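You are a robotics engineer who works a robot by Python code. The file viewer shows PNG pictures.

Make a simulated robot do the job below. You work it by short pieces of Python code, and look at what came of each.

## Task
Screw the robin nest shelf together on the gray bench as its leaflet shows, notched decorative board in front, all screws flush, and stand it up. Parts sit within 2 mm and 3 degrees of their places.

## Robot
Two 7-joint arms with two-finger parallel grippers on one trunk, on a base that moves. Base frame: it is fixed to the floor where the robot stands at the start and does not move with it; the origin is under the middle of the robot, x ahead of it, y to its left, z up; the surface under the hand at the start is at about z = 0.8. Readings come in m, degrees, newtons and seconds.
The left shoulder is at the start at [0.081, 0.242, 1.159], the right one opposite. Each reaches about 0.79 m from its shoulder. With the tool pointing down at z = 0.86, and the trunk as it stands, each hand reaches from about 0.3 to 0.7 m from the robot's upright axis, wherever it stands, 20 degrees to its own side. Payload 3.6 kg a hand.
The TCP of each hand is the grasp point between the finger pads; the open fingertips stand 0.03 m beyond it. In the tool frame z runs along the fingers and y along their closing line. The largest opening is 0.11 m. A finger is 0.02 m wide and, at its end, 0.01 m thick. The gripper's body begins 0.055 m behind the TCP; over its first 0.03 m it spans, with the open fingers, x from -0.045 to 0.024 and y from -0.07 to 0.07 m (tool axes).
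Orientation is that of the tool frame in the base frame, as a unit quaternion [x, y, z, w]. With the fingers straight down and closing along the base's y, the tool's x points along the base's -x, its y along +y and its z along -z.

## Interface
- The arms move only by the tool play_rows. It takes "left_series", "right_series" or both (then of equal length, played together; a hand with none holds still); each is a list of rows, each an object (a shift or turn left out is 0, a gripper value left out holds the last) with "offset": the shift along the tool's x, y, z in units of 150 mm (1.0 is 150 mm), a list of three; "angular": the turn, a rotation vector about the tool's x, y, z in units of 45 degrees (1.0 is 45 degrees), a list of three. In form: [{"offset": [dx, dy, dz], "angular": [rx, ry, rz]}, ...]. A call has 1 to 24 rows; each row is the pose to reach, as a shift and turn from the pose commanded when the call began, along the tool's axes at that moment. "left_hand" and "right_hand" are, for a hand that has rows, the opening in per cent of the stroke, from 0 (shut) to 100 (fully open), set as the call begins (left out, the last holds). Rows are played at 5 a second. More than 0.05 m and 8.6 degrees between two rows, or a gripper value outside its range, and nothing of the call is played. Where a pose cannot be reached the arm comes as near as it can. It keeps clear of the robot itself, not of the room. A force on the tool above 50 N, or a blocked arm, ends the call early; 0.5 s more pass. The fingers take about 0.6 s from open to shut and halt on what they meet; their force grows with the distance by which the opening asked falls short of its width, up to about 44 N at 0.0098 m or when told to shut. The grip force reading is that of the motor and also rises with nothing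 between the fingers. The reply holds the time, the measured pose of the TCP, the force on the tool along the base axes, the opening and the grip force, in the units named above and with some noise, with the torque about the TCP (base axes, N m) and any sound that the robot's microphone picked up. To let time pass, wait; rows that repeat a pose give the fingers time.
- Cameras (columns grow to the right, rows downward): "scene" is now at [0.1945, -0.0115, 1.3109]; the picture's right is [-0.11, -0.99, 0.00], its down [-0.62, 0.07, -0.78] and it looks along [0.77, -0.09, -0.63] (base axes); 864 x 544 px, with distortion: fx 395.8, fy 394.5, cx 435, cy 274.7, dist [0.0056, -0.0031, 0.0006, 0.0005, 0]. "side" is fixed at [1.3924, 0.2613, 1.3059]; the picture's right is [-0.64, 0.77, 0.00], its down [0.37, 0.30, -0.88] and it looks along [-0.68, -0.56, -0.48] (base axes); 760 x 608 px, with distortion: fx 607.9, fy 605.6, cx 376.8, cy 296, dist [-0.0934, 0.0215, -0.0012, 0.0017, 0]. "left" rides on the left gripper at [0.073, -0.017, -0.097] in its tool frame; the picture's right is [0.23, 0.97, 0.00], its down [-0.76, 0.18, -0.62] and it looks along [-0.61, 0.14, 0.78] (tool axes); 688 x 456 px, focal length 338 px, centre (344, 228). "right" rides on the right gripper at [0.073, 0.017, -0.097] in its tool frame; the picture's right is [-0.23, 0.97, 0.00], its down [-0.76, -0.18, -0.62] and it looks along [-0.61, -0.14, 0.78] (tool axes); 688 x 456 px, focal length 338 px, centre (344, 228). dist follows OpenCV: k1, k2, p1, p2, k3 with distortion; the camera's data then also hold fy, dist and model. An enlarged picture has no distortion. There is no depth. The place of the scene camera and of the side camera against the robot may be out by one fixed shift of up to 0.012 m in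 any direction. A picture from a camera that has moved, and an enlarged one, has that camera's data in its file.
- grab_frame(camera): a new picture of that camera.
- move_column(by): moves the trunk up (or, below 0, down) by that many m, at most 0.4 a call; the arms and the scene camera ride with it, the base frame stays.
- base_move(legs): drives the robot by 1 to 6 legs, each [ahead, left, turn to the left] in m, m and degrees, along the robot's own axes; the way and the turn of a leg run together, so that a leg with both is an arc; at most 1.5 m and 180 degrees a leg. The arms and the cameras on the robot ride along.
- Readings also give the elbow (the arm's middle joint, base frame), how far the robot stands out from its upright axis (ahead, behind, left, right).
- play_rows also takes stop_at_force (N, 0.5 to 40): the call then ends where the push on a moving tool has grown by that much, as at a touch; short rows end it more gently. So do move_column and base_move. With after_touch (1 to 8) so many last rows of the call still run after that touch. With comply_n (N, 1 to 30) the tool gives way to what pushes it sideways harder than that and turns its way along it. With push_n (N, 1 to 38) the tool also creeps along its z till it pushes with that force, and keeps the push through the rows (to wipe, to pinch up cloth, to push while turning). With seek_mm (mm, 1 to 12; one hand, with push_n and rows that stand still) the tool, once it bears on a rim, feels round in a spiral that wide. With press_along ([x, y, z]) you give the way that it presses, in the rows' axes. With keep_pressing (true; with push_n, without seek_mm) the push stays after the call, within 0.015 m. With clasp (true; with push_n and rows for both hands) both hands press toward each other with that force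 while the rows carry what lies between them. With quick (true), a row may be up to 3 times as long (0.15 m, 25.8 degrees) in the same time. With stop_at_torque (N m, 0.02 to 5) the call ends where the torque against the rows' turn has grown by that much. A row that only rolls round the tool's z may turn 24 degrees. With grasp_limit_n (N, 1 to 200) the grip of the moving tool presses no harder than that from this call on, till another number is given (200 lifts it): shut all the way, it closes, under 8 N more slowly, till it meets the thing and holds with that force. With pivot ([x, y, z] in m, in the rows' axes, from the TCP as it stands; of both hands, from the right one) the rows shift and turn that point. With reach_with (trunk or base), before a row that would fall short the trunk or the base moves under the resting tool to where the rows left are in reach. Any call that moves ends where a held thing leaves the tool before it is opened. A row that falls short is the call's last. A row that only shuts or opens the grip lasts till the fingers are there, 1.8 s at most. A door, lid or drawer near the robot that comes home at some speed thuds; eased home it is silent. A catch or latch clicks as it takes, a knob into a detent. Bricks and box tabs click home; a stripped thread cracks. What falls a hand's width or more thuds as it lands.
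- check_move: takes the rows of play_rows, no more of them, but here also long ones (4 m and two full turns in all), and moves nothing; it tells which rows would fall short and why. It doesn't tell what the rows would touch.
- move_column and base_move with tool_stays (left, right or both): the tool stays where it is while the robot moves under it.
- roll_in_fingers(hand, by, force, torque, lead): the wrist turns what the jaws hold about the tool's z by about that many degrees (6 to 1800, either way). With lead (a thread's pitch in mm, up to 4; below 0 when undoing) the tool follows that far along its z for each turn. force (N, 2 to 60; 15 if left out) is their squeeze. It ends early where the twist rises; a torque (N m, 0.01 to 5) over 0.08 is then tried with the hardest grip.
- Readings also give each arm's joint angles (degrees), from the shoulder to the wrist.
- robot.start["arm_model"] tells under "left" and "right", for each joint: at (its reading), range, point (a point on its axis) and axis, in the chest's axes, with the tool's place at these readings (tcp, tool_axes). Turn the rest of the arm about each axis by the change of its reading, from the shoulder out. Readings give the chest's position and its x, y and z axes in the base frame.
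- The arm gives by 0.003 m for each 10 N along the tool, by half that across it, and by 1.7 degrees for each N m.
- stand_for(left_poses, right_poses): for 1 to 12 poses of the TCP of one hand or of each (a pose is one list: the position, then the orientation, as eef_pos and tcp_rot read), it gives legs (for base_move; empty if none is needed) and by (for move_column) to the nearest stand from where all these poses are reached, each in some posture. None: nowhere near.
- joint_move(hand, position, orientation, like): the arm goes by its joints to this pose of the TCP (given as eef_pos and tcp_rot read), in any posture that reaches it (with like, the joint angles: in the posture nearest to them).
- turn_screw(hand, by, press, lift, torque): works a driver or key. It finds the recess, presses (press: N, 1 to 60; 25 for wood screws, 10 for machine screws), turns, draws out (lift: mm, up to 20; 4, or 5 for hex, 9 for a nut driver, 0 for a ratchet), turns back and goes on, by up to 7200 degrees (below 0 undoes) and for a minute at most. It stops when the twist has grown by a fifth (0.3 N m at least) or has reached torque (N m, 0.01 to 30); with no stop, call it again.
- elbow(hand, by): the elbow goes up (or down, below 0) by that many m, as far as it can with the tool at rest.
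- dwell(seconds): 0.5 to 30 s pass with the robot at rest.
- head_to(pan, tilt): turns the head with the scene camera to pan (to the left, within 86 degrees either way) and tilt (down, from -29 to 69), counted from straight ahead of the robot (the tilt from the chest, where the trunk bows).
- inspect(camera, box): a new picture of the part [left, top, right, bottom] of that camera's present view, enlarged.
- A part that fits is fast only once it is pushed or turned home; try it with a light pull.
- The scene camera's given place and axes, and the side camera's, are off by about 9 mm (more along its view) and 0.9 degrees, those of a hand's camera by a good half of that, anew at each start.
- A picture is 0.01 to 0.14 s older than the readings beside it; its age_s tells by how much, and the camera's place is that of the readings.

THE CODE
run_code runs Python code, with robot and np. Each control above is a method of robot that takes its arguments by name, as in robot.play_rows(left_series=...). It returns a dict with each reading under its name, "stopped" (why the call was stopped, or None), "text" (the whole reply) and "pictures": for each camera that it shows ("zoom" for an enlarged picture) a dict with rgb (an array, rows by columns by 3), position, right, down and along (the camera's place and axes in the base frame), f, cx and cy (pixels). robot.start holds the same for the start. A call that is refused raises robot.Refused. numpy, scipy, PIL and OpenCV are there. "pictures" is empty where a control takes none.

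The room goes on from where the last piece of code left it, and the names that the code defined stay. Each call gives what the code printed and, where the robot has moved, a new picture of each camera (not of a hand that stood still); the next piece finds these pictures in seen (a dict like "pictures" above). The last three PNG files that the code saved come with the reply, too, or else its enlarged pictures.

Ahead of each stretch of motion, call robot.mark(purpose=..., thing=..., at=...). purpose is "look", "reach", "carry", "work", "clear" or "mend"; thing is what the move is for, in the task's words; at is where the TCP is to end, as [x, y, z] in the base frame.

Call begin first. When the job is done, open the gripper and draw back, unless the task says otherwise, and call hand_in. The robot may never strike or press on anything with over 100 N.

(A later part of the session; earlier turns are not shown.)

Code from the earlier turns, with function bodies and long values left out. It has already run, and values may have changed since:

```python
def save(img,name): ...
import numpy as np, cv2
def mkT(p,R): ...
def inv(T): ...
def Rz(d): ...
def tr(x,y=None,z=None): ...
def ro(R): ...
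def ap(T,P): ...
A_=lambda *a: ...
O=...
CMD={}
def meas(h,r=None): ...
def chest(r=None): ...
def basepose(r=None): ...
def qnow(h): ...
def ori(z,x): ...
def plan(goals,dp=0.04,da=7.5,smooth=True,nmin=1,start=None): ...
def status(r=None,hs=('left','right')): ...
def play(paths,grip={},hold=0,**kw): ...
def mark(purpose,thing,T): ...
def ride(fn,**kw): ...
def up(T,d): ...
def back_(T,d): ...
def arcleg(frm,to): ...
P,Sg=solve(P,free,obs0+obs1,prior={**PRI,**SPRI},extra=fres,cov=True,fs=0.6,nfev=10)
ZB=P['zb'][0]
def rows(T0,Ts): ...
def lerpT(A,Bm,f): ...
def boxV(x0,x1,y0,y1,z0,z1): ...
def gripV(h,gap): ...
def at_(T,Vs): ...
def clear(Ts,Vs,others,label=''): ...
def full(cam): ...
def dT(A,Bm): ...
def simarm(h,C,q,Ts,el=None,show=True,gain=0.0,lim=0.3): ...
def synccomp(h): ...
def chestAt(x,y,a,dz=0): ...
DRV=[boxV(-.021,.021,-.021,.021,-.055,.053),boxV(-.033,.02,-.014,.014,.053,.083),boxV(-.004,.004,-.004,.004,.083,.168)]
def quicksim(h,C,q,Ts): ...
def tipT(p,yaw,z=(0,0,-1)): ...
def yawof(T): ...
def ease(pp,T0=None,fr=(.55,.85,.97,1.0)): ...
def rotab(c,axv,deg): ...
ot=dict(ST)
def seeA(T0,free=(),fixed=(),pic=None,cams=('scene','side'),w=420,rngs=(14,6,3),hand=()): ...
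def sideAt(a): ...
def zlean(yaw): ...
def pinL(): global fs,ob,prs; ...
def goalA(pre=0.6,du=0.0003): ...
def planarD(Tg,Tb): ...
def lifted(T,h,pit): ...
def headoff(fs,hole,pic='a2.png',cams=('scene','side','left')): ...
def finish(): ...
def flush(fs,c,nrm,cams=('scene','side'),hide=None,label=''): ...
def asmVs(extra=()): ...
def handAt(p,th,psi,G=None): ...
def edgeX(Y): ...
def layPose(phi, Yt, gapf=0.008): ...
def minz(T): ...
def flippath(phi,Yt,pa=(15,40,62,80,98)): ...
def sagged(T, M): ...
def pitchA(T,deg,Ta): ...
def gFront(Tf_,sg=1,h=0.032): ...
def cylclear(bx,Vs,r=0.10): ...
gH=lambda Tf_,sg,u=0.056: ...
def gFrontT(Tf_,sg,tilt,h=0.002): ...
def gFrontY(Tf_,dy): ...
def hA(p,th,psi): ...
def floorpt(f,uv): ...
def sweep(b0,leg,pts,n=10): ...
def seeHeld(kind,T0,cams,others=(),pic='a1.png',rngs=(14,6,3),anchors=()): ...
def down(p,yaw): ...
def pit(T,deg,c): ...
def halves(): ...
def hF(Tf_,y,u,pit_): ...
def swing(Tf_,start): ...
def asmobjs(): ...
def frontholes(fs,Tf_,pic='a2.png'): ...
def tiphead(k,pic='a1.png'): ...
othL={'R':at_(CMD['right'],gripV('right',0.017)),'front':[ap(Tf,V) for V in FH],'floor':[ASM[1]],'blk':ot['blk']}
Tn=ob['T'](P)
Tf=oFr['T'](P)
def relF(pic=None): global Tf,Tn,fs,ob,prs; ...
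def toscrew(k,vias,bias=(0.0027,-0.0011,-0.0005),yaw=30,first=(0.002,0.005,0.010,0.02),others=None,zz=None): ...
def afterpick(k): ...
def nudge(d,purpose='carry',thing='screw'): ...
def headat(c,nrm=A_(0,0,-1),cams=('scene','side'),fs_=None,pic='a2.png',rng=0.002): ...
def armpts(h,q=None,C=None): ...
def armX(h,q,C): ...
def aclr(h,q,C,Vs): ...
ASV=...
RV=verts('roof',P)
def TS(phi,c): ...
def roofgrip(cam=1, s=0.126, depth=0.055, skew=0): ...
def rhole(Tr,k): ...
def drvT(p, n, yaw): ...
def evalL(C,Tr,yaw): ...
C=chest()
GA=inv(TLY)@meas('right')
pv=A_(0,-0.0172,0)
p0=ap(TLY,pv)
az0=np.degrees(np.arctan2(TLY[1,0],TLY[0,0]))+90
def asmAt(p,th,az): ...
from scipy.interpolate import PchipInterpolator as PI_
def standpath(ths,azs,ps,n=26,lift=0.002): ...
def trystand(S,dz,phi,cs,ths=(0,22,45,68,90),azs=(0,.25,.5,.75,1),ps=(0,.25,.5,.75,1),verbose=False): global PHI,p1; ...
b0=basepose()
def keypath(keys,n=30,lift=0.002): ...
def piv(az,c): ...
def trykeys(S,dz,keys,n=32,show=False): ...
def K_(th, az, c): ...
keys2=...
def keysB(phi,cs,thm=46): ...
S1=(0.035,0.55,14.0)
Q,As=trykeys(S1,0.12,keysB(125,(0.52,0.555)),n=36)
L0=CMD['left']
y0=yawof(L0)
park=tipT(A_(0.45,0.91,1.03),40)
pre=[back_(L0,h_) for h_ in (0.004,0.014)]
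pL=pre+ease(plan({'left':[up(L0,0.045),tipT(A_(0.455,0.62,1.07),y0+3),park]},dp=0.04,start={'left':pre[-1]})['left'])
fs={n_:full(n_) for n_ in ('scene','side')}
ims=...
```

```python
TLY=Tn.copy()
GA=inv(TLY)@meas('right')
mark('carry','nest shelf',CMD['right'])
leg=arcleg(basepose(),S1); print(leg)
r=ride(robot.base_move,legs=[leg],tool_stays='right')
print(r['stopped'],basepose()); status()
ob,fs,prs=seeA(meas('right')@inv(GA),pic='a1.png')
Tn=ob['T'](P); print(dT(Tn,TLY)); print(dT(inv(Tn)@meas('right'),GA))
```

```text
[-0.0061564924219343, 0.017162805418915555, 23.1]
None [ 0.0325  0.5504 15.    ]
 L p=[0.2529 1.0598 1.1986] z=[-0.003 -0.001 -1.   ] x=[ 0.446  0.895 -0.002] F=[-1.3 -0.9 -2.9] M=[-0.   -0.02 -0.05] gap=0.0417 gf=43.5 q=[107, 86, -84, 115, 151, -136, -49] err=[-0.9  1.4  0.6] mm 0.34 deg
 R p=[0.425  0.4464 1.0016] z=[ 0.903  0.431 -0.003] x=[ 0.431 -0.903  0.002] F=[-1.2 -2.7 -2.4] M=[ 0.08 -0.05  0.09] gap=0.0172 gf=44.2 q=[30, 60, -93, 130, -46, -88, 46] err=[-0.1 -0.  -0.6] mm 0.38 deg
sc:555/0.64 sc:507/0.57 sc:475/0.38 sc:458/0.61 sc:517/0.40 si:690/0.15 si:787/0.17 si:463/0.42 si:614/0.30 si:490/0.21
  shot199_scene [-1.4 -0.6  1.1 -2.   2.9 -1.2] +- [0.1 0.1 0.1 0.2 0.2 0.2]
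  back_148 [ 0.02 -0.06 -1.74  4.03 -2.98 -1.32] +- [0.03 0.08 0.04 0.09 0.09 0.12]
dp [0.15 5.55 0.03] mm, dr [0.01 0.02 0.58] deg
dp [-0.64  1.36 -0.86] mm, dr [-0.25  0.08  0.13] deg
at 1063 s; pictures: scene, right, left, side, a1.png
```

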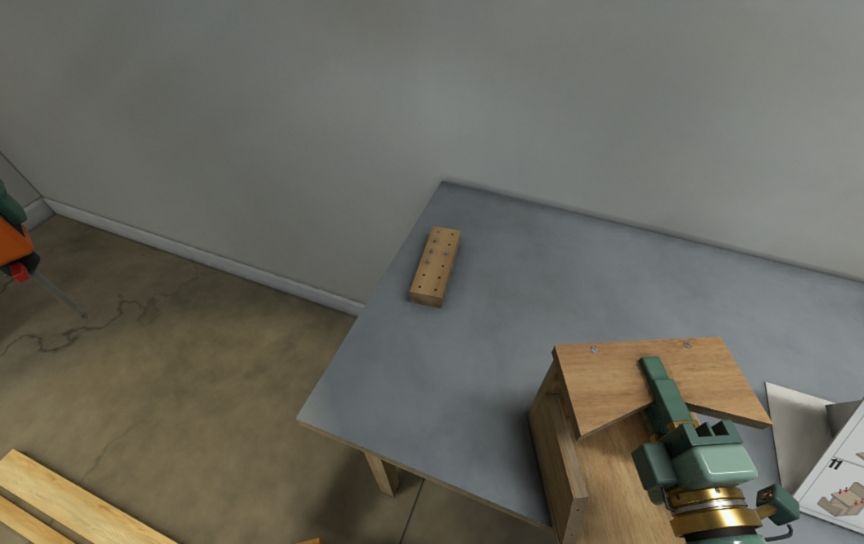

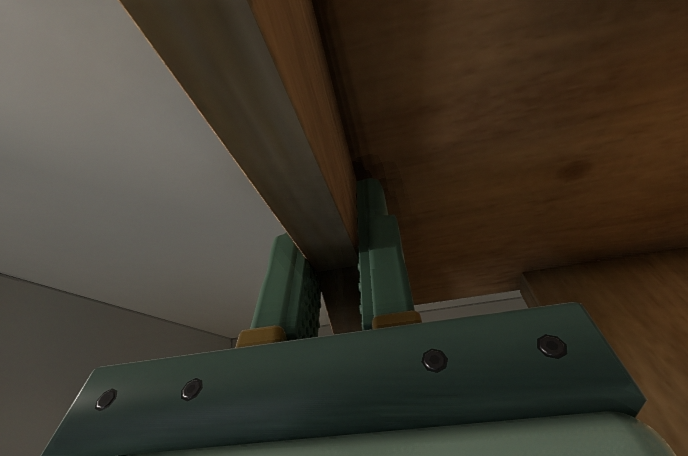

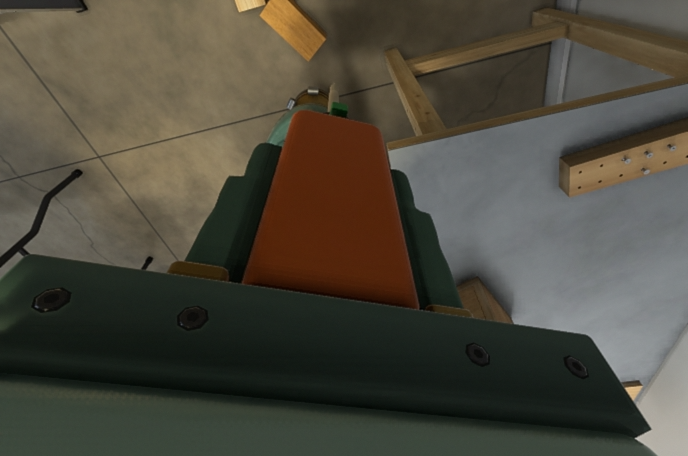

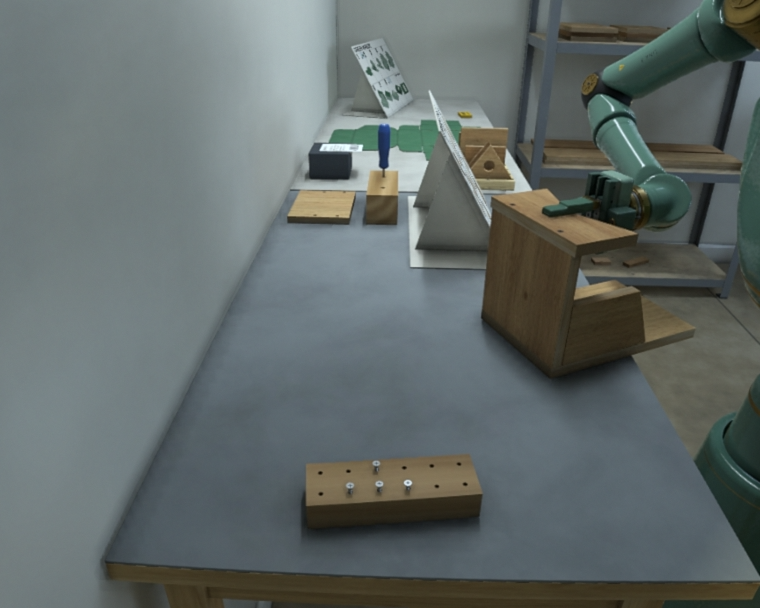

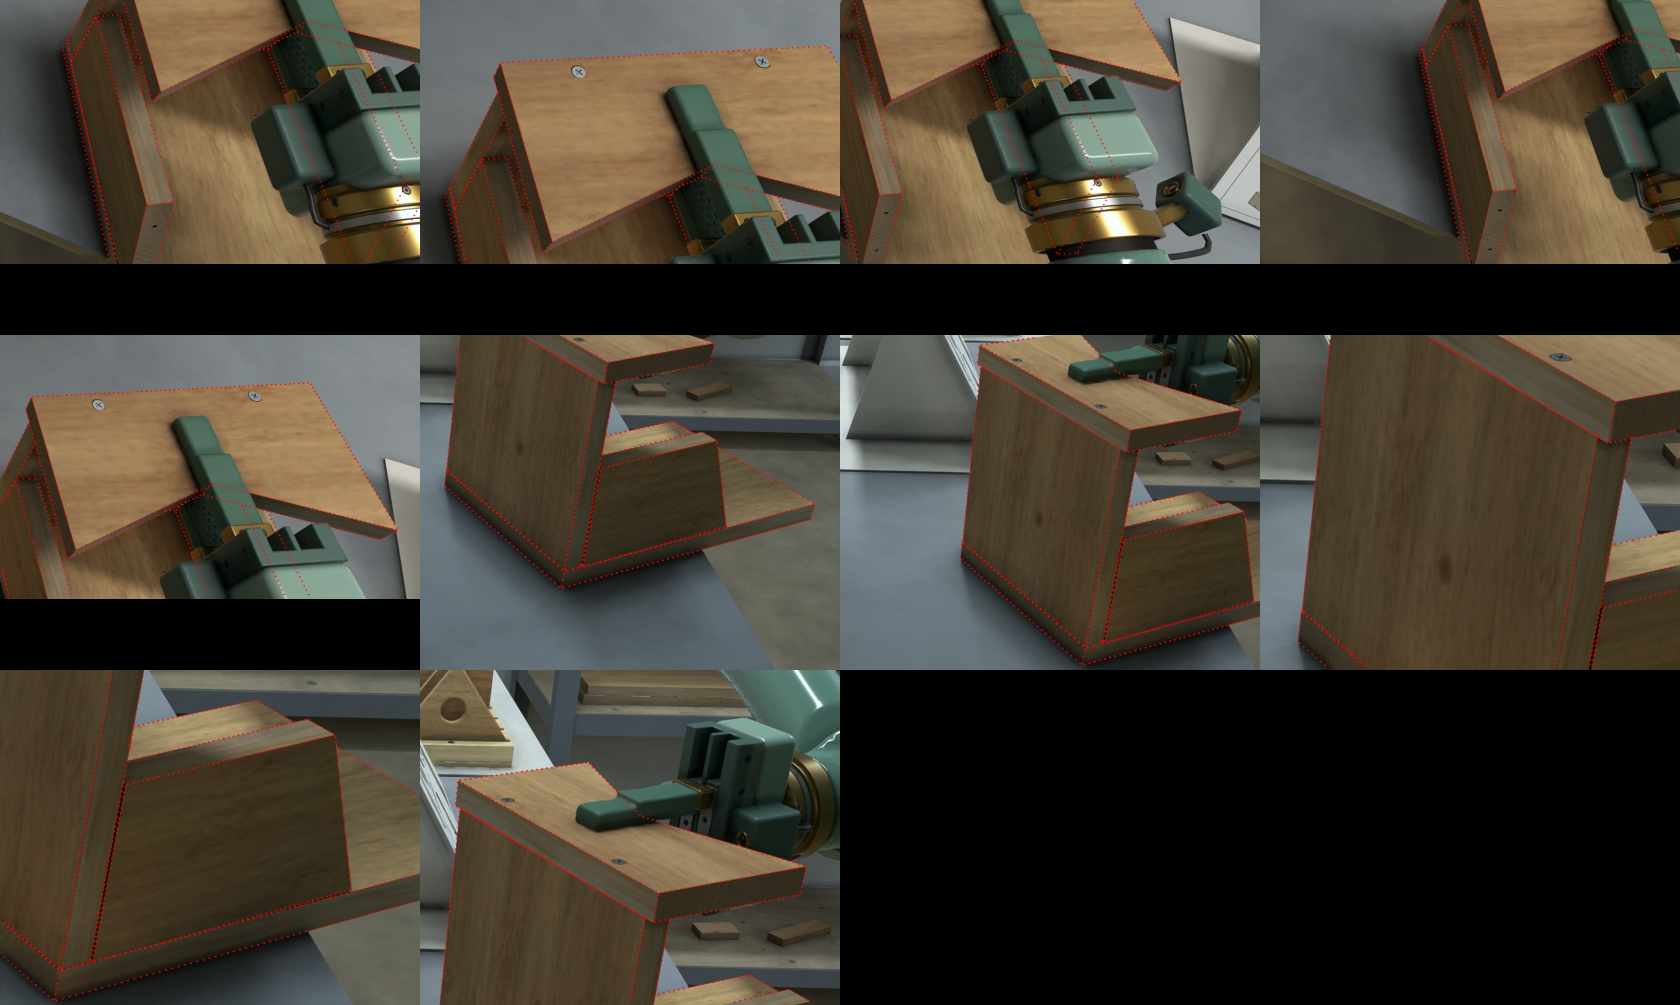

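```python
TLY=Tn.copy(); synccomp('right')
GA=inv(TLY)@meas('right')
p0=ap(TLY,pv); az0=np.degrees(np.arctan2(TLY[1,0],TLY[0,0]))+90
C=chest()
PHI=125; CS=(0.52,0.555)
As=keypath(keysB(PHI,CS,thm=48),n=42,lift=0.002)
pp=[T@GA for T in As]
Q,em,mg=quicksim('right',C,qnow('right'),pp)
print(em,mg,[round(1e3*aclr('right',q_,C,at_(T,ASV[:1]))) for q_,T in zip(Q,As)])
print(np.abs(np.diff(Q,axis=0)).max(1).round())
clear(As,ASV,{k_:ot[k_] for k_ in ('leaflet','blk')})
print([round(np.degrees(np.linalg.norm(__import__('scipy.spatial.transform',fromlist=['x']).Rotation.from_matrix((inv(a)@b)[:3,:3]).as_rotvec())),1) for a,b in zip([CMD['right']]+pp,pp)])
print(robot.check_move(right_series=rows(CMD['right'],pp[1::2]))['text'])
for i in (0,10,20,30,41): print(i,Q[i].round())
```

```text
2.8204820864973735e-05 9.216248388127696 [95, 93, 91, 90, 88, 86, 85, 84, 83, 82, 81, 81, 81, 80, 79, 78, 79, 81, 84, 90, 97, 104, 111, 113, 111, 108, 105, 102, 98, 96, 95, 92, 89, 85, 80, 75, 70, 65, 60, 56, 52, 48]
[ 5.  5.  6.  6.  6.  6.  7.  7.  7.  7.  7.  6.  5.  5.  6.  7.  8.  9. 10. 11. 12. 13. 12.  9.  7.  5.  4.  3.  3.  2.  2.  2.  2.  2.  3.  3.  3.  3.  2.
  2.  2.]
clear  42 {'leaflet': '78@20', 'blk': '58@37'}
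[np.float64(2.3), np.float64(2.6), np.float64(2.8), np.float64(2.9), np.float64(3.0), np.float64(3.1), np.float64(3.2), np.float64(3.2), np.float64(3.4), np.float64(4.0), np.float64(4.4), np.float64(4.5), np.float64(4.3), np.float64(3.8), np.float64(3.5), np.float64(3.9), np.float64(4.4), np.float64(4.7), np.float64(4.8), np.float64(4.9), np.float64(4.8), np.float64(4.6), np.float64(4.8), np.float64(4.9), np.float64(4.9), np.float64(4.8), np.float64(4.6), np.float64(4.3), np.float64(3.9), np.float64(3.5), np.float64(3.1), np.float64(3.3), np.float64(3.8), np.float64(3.9), np.float64(3.9), np.float64(3.6), np.float64(3.1), np.float64(2.9), np.float64(2.8), np.float64(2.7), np.float64(2.5), np.float64(2.4)]
every row is in reach
0 [ 32.  60. -92. 132. -41. -86.  42.]
10 [ 58.  55. -87. 127.  20. -69.   7.]
20 [  84.   40. -108.  101.   71.  -31.  -63.]
30 [  84.   29. -107.   86.  123.  -53. -130.]
41 [  85.    4. -125.   76.  106.  -62. -108.]
at 1063 s; pictures: scene, side
```

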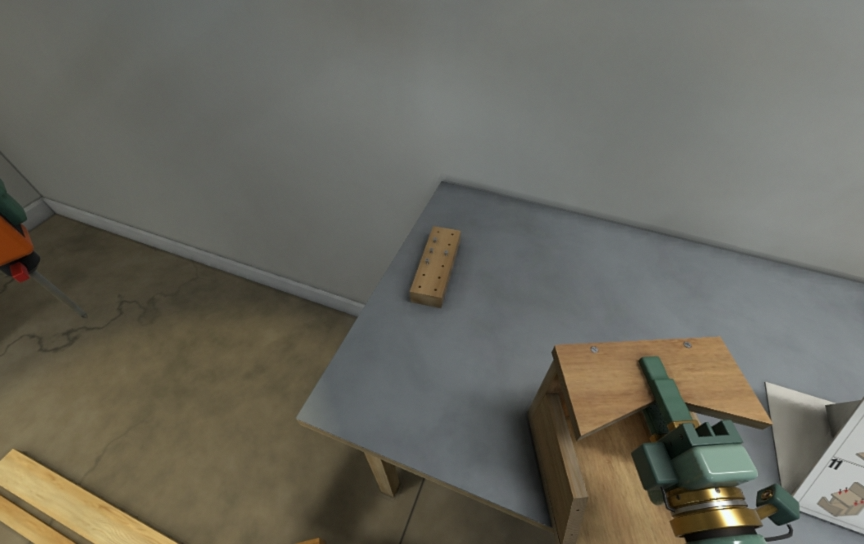

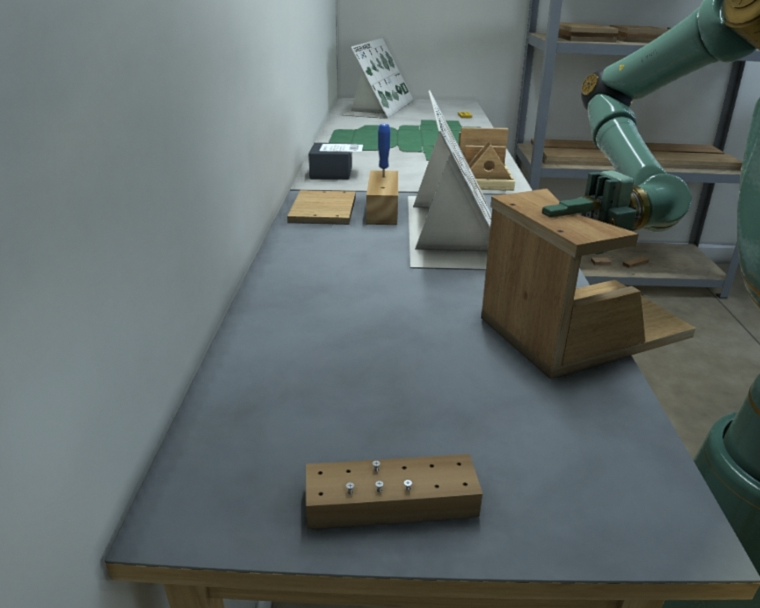

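```python
mark('carry','nest shelf',pp[-1])
r=play({'right':pp[:16]})
status(hs=['right']); print(Q[15].round())
ob,fs,prs=seeA(meas('right')@inv(GA),pic='a1.png')
Tn=ob['T'](P); print('vs plan',dT(Tn,As[15])); print('grip',dT(inv(Tn)@meas('right'),GA))
print('edge heights',[(ap(Tn,A_(s*0.0925,-0.0172,0))[2]-ZB)*1000 for s in (1,-1)])
```

```text
R p=[0.5324 0.5562 0.9841] z=[ 0.479  0.532 -0.698] x=[ 0.743 -0.669 -0.   ] F=[ 0.  -0.6 -2. ] M=[-0.05 -0.09 -0.2 ] gap=0.0172 gf=43.8 q=[70, 48, -94, 116, 41, -53, -19] err=[-1.4 -0.7  0.3] mm 0.44 deg
[ 70.  47. -94. 115.  43. -54. -19.]
sc:534/0.37 sc:448/0.26 sc:271/0.41 sc:458/0.33 sc:271/0.40 si:705/0.29 si:667/0.37 si:477/0.45 si:698/0.42 si:626/0.35
  shot200_scene [ 0.6 -0.8 -0.4 -1.1 -0.7  0.5] +- [0.1 0.2 0.1 0.3 0.2 0.2]
  back_149 [ 1.73  1.71 -2.16  1.94 -2.54 -1.52] +- [0.02 0.07 0.04 0.13 0.11 0.12]
vs plan dp [ 1.51  2.08 -2.25] mm, dr [ 0.48 -0.38 -0.01] deg
grip dp [-0.4  -0.41  2.64] mm, dr [-0.18  0.09  0.04] deg
edge heights [np.float64(-0.4387448534640681), np.float64(-0.3101795107216532)]
at 1067 s; pictures: scene, right, side, a1.png
```

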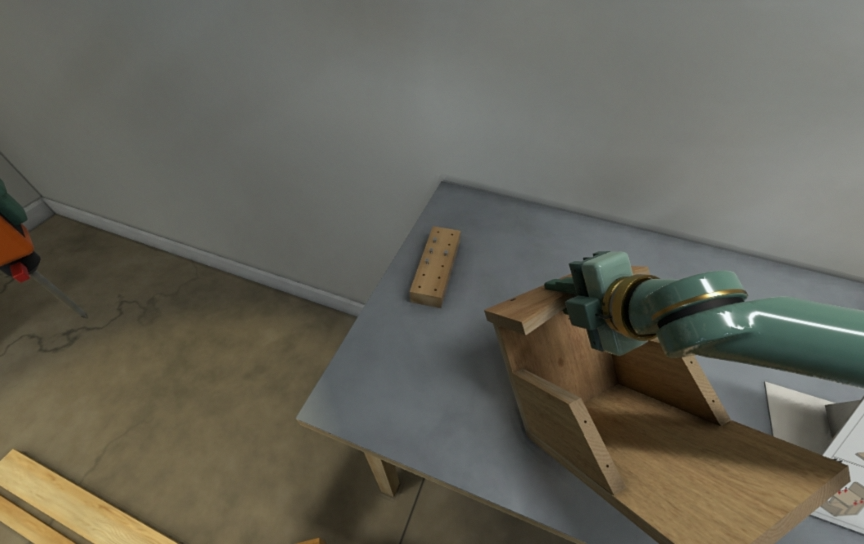

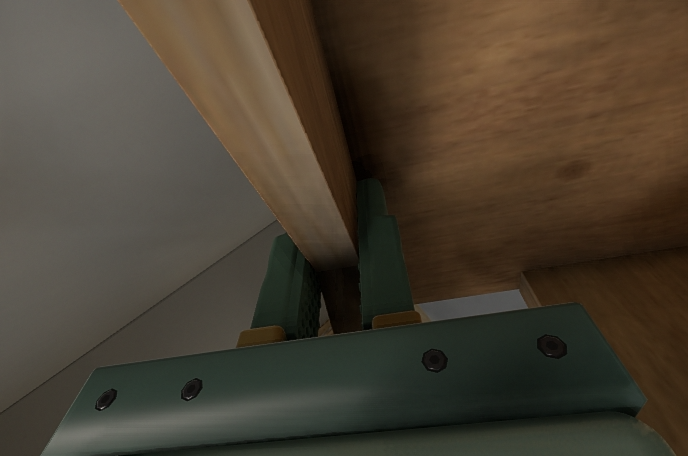

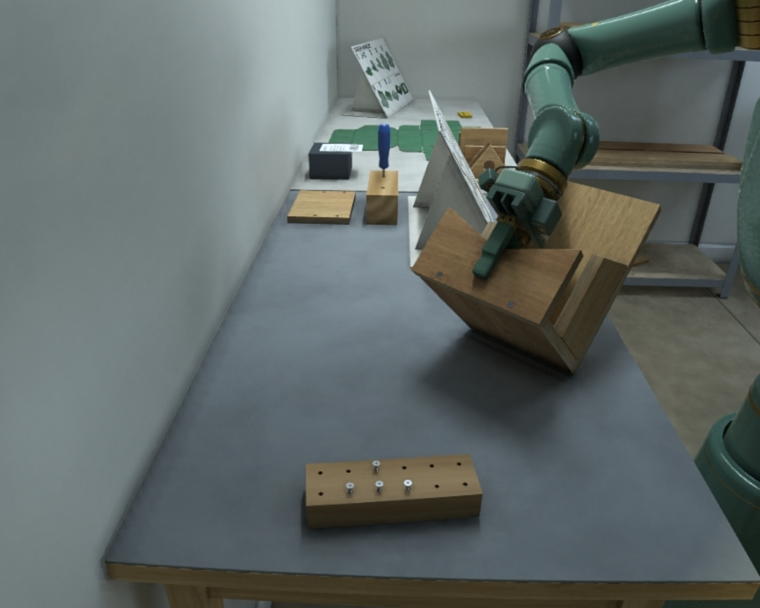

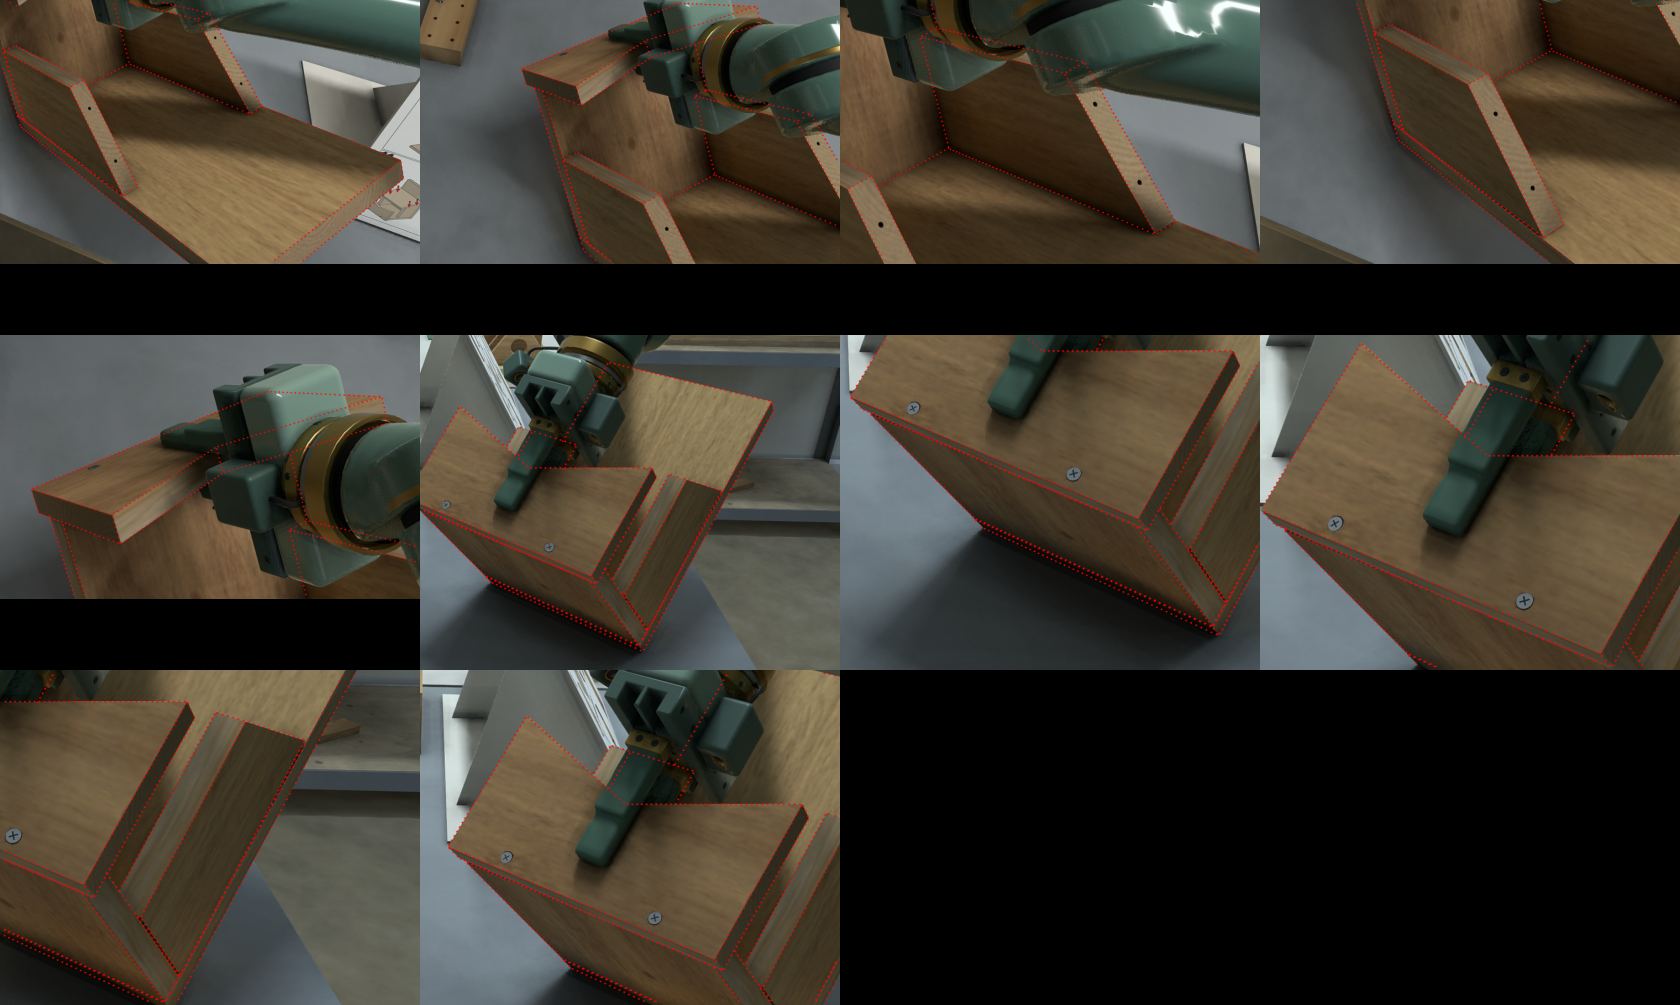

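```python
GA2=inv(Tn)@meas('right')
rest=[As[i]@lerpT(GA,GA2,min(1,(i-15)/12)) for i in range(16,40)]
r=play({'right':rest})
status(hs=['right']); print(Q[39].round())
print('arm-back',aclr('right',qnow('right'),chest(),at_(meas('right')@inv(GA2),ASV[:1])))
ob,fs,prs=seeA(meas('right')@inv(GA2),pic=None)
Tn=ob['T'](P); print('vs plan',dT(Tn,As[39])); print('grip',dT(inv(Tn)@meas('right'),GA2))
print('edge heights',[(ap(Tn,A_(s*0.0925,y,0))[2]-ZB)*1000 for s in (1,-1) for y in (-0.0172,0.192)])
```

```text
R p=[0.4646 0.631  0.8728] z=[-0.049  0.069 -0.996] x=[ 0.824  0.567 -0.001] F=[-0.1  1.  -3.8] M=[-0.19  0.47 -0.01] gap=0.0172 gf=43.8 q=[86, 9, -122, 80, 107, -60, -112] err=[-1.7  0.1 -2.2] mm 0.31 deg
[  86.    9. -123.   80.  107.  -60. -112.]
arm-back 0.05870163762913769
sc:457/0.24 sc:571/0.29 sc:74/0.31 sc:526/0.38 sc:426/0.27 si:506/0.36 si:533/0.46 si:555/0.53 si:296/0.36 si:350/0.54
  shot201_scene [ 0.2  0.8 -0.5  0.3  0.1 -1.6] +- [0.1 0.2 0.1 0.2 0.2 0.2]
  back_150 [-2.61  1.54  0.43 -0.31 -1.25 -4.95] +- [0.02 0.07 0.04 0.14 0.17 0.15]
vs plan dp [-4.81  1.49 -2.47] mm, dr [ 0.13  0.08 -0.5 ] deg
grip dp [ 0.24 -2.69 -0.  ] mm, dr [0.06 0.07 0.28] deg
edge heights [np.float64(-0.5031642357293808), np.float64(17.928808412888575), np.float64(-0.5278173740586034), np.float64(17.90415527455935)]
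at 1072 s; pictures: scene, right, side, 2471_zoom.png, 2472_zoom.png, 2473_zoom.png
```

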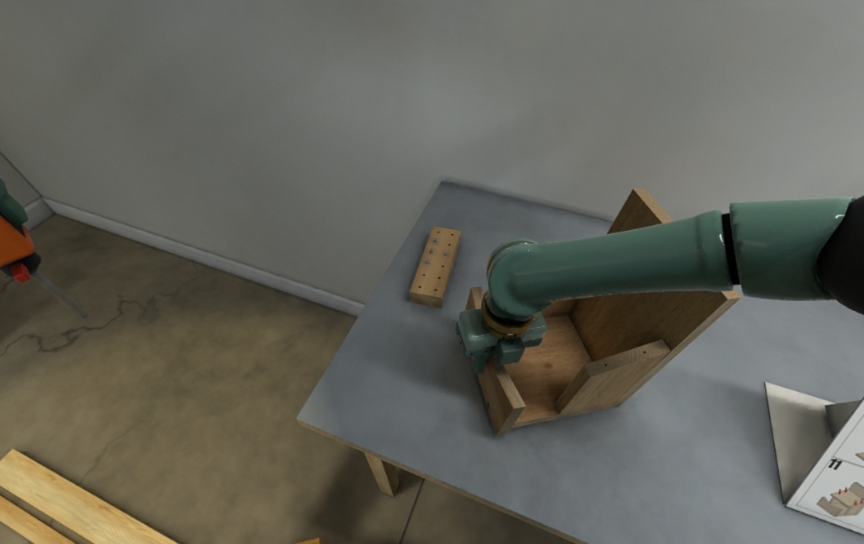

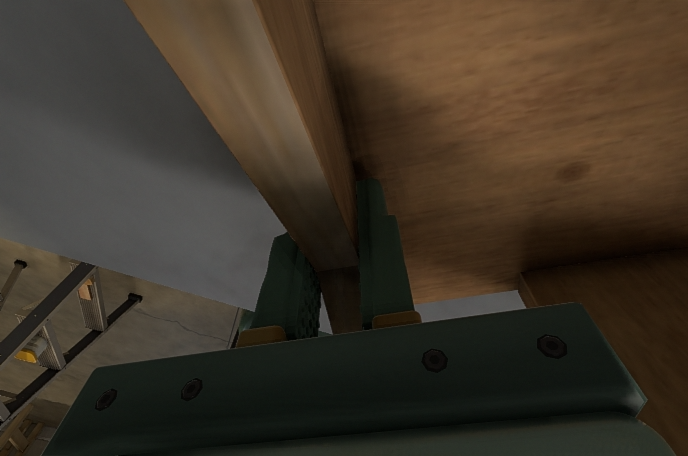

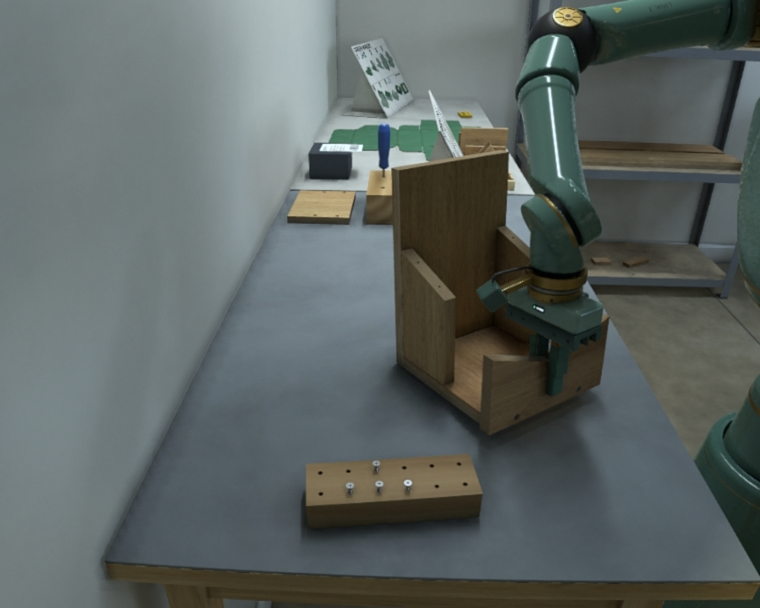

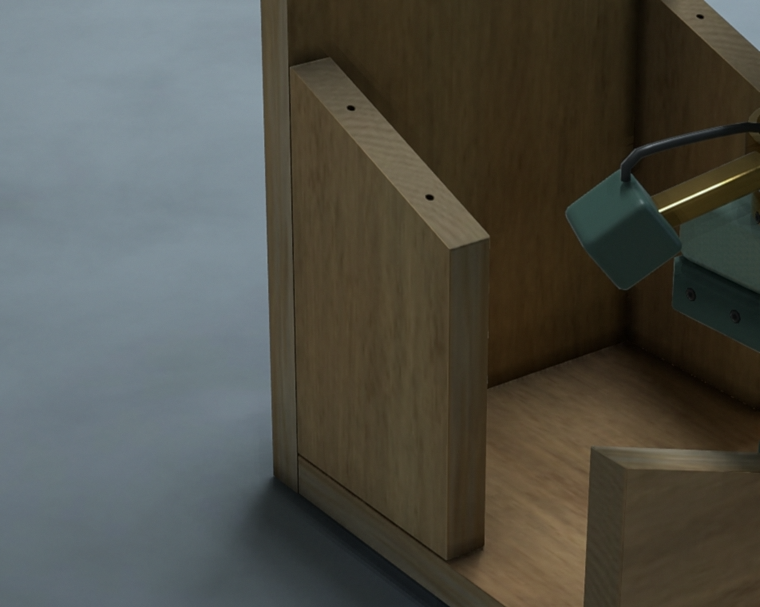

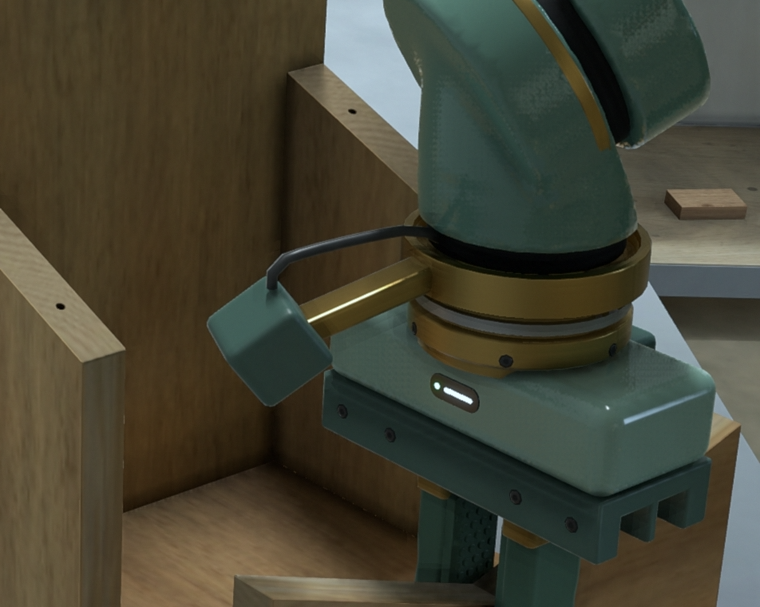

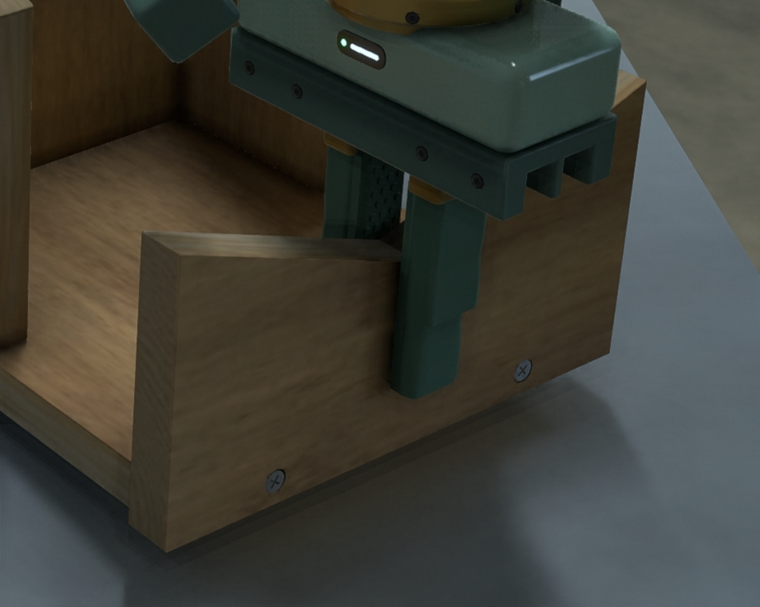

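```python
pe=ap(Tn,pv); R0=CMD['right']
pp2=[rotab(pe,Tn[:3,0],-a)@R0 for a in (1.8,3.3,4.4,4.9,5.15,5.35)]
print([(ap(T@inv(R0)@Tn,A_(0,0.192,0))[2]-ZB)*1000 for T in pp2])
mark('carry','nest shelf',pp2[-1])
r=play({'right':pp2},stop_at_force=5)
status(hs=['right'])
ob,fs,prs=seeA(meas('right')@inv(GA2),pic='a1.png')
Tn=ob['T'](P); print(Tn)
print('edge heights',[(ap(Tn,A_(s*0.0925,y,0))[2]-ZB)*1000 for s in (1,-1) for y in (-0.0172,0.192)])
```

```text
[np.float64(11.361811026032509), np.float64(5.8903565376323685), np.float64(1.8749543477625252), np.float64(0.04939130197645358), np.float64(-0.8634150418842523), np.float64(-1.5936561818773454)]
 R p=[0.4615 0.6353 0.8572] z=[ 0.     0.003 -1.   ] x=[0.823 0.567 0.002] F=[-0.3 -2.  -0.4] M=[-0.11  0.49 -0.13] gap=0.0172 gf=44.2 q=[85, 5, -125, 77, 105, -62, -107] err=[-1.3 -0.8  0.6] mm 0.87 deg
sc:394/0.26 sc:539/0.30 sc:24/0.90 sc:510/0.34 sc:387/0.31 si:505/0.31 si:554/0.50 si:551/0.47 si:251/0.36 si:346/0.58
  shot202_scene [-0.5  1.1 -0.6  0.6  1.6 -2.5] +- [0.2 0.2 0.1 0.3 0.4 0.3]
  back_151 [-2.06  2.71 -0.58 -4.83 -0.08 -2.19] +- [0.02 0.07 0.05 0.19 0.17 0.17]
[[ 0.8255 -0.5644  0.0018  0.566 ]
 [ 0.5644  0.8255 -0.0019  0.4852]
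 [-0.0004  0.0026  1.      0.7978]
 [ 0.      0.      0.      1.    ]]
edge heights [np.float64(-0.5938286921977065), np.float64(-0.05479590132606571), np.float64(-0.513309688584318), np.float64(0.025723102287211752)]
at 1073 s; pictures: scene, right, side, a1.png
```

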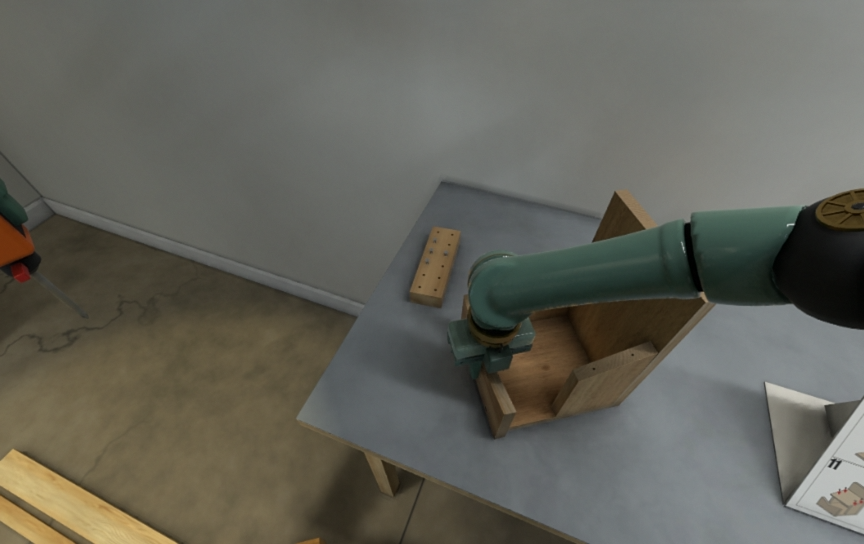

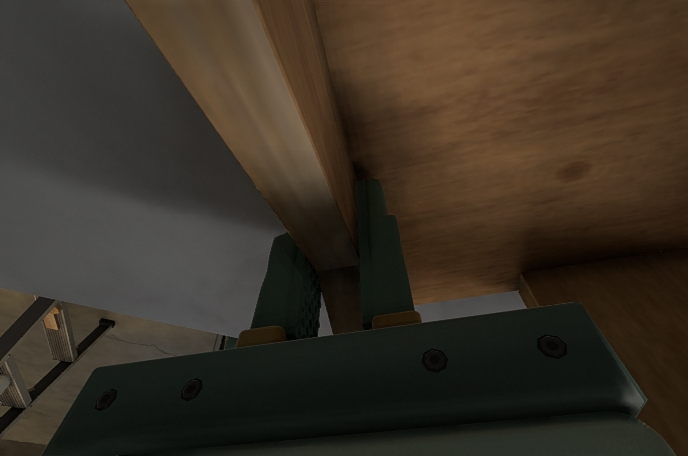

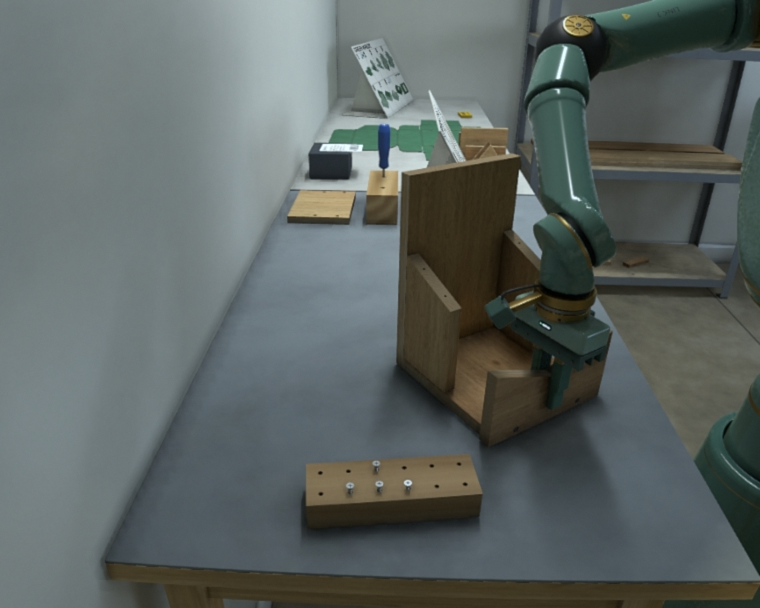

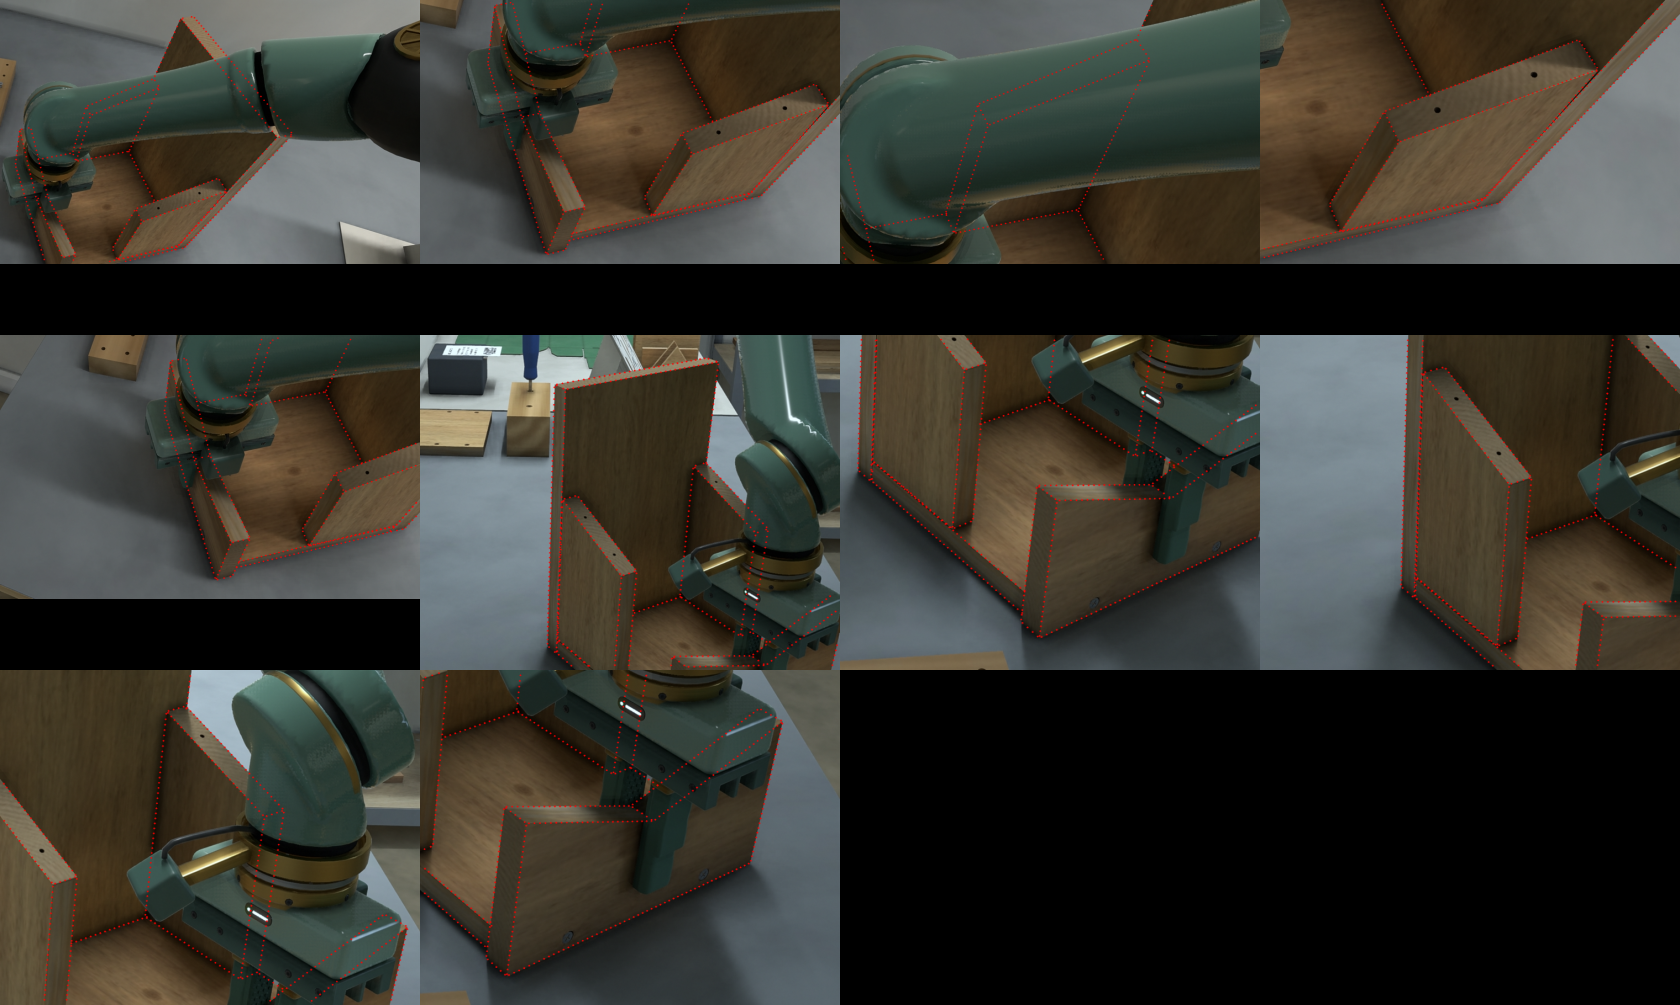

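```python
TSH=Tn.copy()
SHV=at_(TSH,ASV)
ot['shelf']=SHV
ot['sdriver']=[boxV(0.678,0.708,-0.177,-0.147,0.86,1.02)]
Tr0=O['roof']['T'](P)
def roofAt(c,az): 
    R=Rz(az); return mkT(A_(c[0],c[1],ZB)-0.0701*R[:,1],R)
c0=ap(Tr0,A_(0,0.0701,0)); a0=np.degrees(np.arctan2(Tr0[1,0],Tr0[0,0])); print(c0,a0)
def pressOn(Tr,tilt,dx=0.012,h=0):
    tip=ap(Tr,A_(dx,0.0701,0.0172+h))
    a=np.radians(tilt); z=-np.cos(a)*Tr[:3,2]+np.sin(a)*Tr[:3,1]
    return mkT(tip+A_(0,0,0.01*np.sin(abs(a)))-0.03*z,ori(z,-Tr[:3,1]))
def rideT(T,b0,b1):
    return tr(b1[0],b1[1],0)@ro(Rz(b1[2]))@inv(tr(b0[0],b0[1],0)@ro(Rz(b0[2])))@T
b0=basepose(); R0=CMD['right']
def relT(b,x,y,z,yaw): return tr(b[0],b[1],0)@ro(Rz(b[2]))@down(A_(x,y,z),yaw)
trav=relT(b0,0.42,-0.30,1.17,-75)
s1=plan({'right':[up(R0,0.10),tr(-0.03,-0.02,0.27)@R0,trav]},dp=0.04)['right']
q1,out=simarm('right',chest(),qnow('right'),s1); print(len(s1),[round(1e3*aclr('right',o[0],chest(),SHV[:1])) for o in out])
clear(s1[3:],gripV('right',0.05),{'shelf':SHV,'leaf':ot['leaflet']})
dragkeys=[((c0[0],c0[1]),a0,10),((0.828,0.05),a0,10),((0.815,0.22),a0+5,10),((0.79,0.325),a0+40,6),((0.735,0.325),a0+80,2),((0.66,0.312),a0+90,0),((0.55,0.31),a0+90,0)]
def dragpath(keys,dp=0.02,da=5):
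    K=np.array([[*c,a,t_] for c,a,t_ in keys])
    d=np.r_[0,np.cumsum(np.maximum(np.abs(np.diff(K[:,2]))/da,np.hypot(np.diff(K[:,0]),np.diff(K[:,1]))/dp))]
    n=int(np.ceil(d[-1])); V=PI_(d,K)(np.arange(1,n+1)/n*d[-1])
    return [roofAt(v[:2],v[2]) for v in V],V[:,3]
Rs,tl=dragpath(dragkeys)
clear(Rs,[RV],{k_:ot[k_] for k_ in ('wall','leaflet','dblk','shelf')})
for SD in [(0.10,0.15,56),(0.10,0.12,65),(0.10,0.10,56),(0.10,0.16,72)]:
  for dz in (0.12,0.07):
    Cd=chestAt(*SD,dz); t0=up(rideT(trav,b0,SD),dz-0.12)
    g=pressOn(Tr0,10)
    s2=plan({'right':[down(A_(0.74,0.0,1.15),-150),up(g,0.13),g]},dp=0.04,start={'right':t0})['right']
    Q2,em,mg=quicksim('right',Cd,q1,s2)
    s3=[pressOn(T,t_) for T,t_ in zip(Rs,tl)]
    Q3,em3,mg3=quicksim('right',Cd,Q2[-1],s3)
    print(SD,dz,len(s2),'e',round(em*1e3),round(em3*1e3),'mg',round(mg),round(mg3),Q2[-1].round().astype(int).tolist(),Q3[-1].round().astype(int).tolist(),{k_:(round(1e3*min(aclr('right',q_,Cd,ot[k_]) for q_ in Q2[::2])),round(1e3*min(aclr('right',q_,Cd,ot[k_]) for q_ in Q3[::2]))) for k_ in ('leaflet','wall','shelf','sdriver')})
clear(s2,gripV('right',0.08),{k_:ot[k_] for k_ in ('leaflet','wall','shelf','sdriver')})
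clear(s3,gripV('right',0.08),{k_:ot[k_] for k_ in ('leaflet','wall','shelf','sdriver')})
```

```text
[ 0.8356 -0.1105  0.7983] -90.16220968663053
R err 0.000 end [132, 57, -124, 111, 138, -98, -28] min [89, 7, -124, 82, 107, -98, -104] max [132, 57, -110, 116, 138, -67, -28] elbow [0.36 0.13 1.39] wrist [0.52 0.37 1.36]
20 [71, 96, 123, 152, 182, 213, 243, 250, 250, 249, 246, 243, 239, 235, 231, 228, 226, 226, 228, 232]
clear  17 {'shelf': '56@14', 'leaf': '186@16'}
clear  41 {'wall': '35@21', 'leaflet': '35@40', 'dblk': '29@8', 'shelf': '38@38'}
(0.1, 0.15, 56) 0.12 27 e 8 38 mg 2 2 [168, 132, -136, 55, 70, -87, 27] [168, 133, -145, 67, 70, -91, 46] {'leaflet': (-47, -49), 'wall': (96, 98), 'shelf': (259, 406), 'sdriver': (5, 14)}
(0.1, 0.15, 56) 0.07 27 e 20 40 mg 2 2 [168, 134, -125, 65, 72, -101, 33] [168, 129, -145, 81, 77, -100, 62] {'leaflet': (-60, -65), 'wall': (96, 97), 'shelf': (219, 387), 'sdriver': (-5, 6)}
(0.1, 0.12, 65) 0.12 28 e 3 30 mg 2 2 [168, 141, -112, 59, 59, -96, 23] [168, 137, -145, 75, 67, -96, 61] {'leaflet': (-49, -57), 'wall': (97, 97), 'shelf': (240, 360), 'sdriver': (23, 23)}
(0.1, 0.12, 65) 0.07 29 e 26 31 mg 2 2 [167, 142, -106, 68, 65, -109, 29] [168, 132, -145, 85, 76, -104, 73] {'leaflet': (-72, -75), 'wall': (95, 97), 'shelf': (196, 332), 'sdriver': (7, 19)}
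(0.1, 0.1, 56) 0.12 27 e 11 34 mg 2 2 [168, 131, -144, 61, 72, -87, 37] [168, 132, -145, 66, 70, -90, 44] {'leaflet': (-44, -44), 'wall': (96, 101), 'shelf': (277, 454), 'sdriver': (-7, -3)}
(0.1, 0.1, 56) 0.07 27 e 15 34 mg 2 2 [168, 133, -133, 72, 74, -101, 42] [168, 129, -145, 79, 77, -100, 61] {'leaflet': (-62, -64), 'wall': (96, 97), 'shelf': (240, 435), 'sdriver': (-22, -14)}
(0.1, 0.16, 72) 0.12 29 e 10 34 mg 2 2 [163, 140, -89, 47, 52, -93, 8] [167, 145, -103, 67, 56, -102, 28] {'leaflet': (-56, -61), 'wall': (95, 88), 'shelf': (227, 314), 'sdriver': (42, 50)}
(0.1, 0.16, 72) 0.07 29 e 33 104 mg 2 2 [145, 99, -110, 133, 162, -154, 50] [164, 145, -88, 83, 66, -135, 26] {'leaflet': (107, -64), 'wall': (238, 115), 'shelf': (182, 301), 'sdriver': (215, 81)}
clear  29 {'leaflet': '54@10', 'wall': '78@25', 'shelf': '15@0', 'sdriver': '22@27'}
clear  41 {'leaflet': '5@40', 'wall': '79@0', 'shelf': '57@40', 'sdriver': '38@0'}
at 1073 s; pictures: none, as the robot has not moved
```

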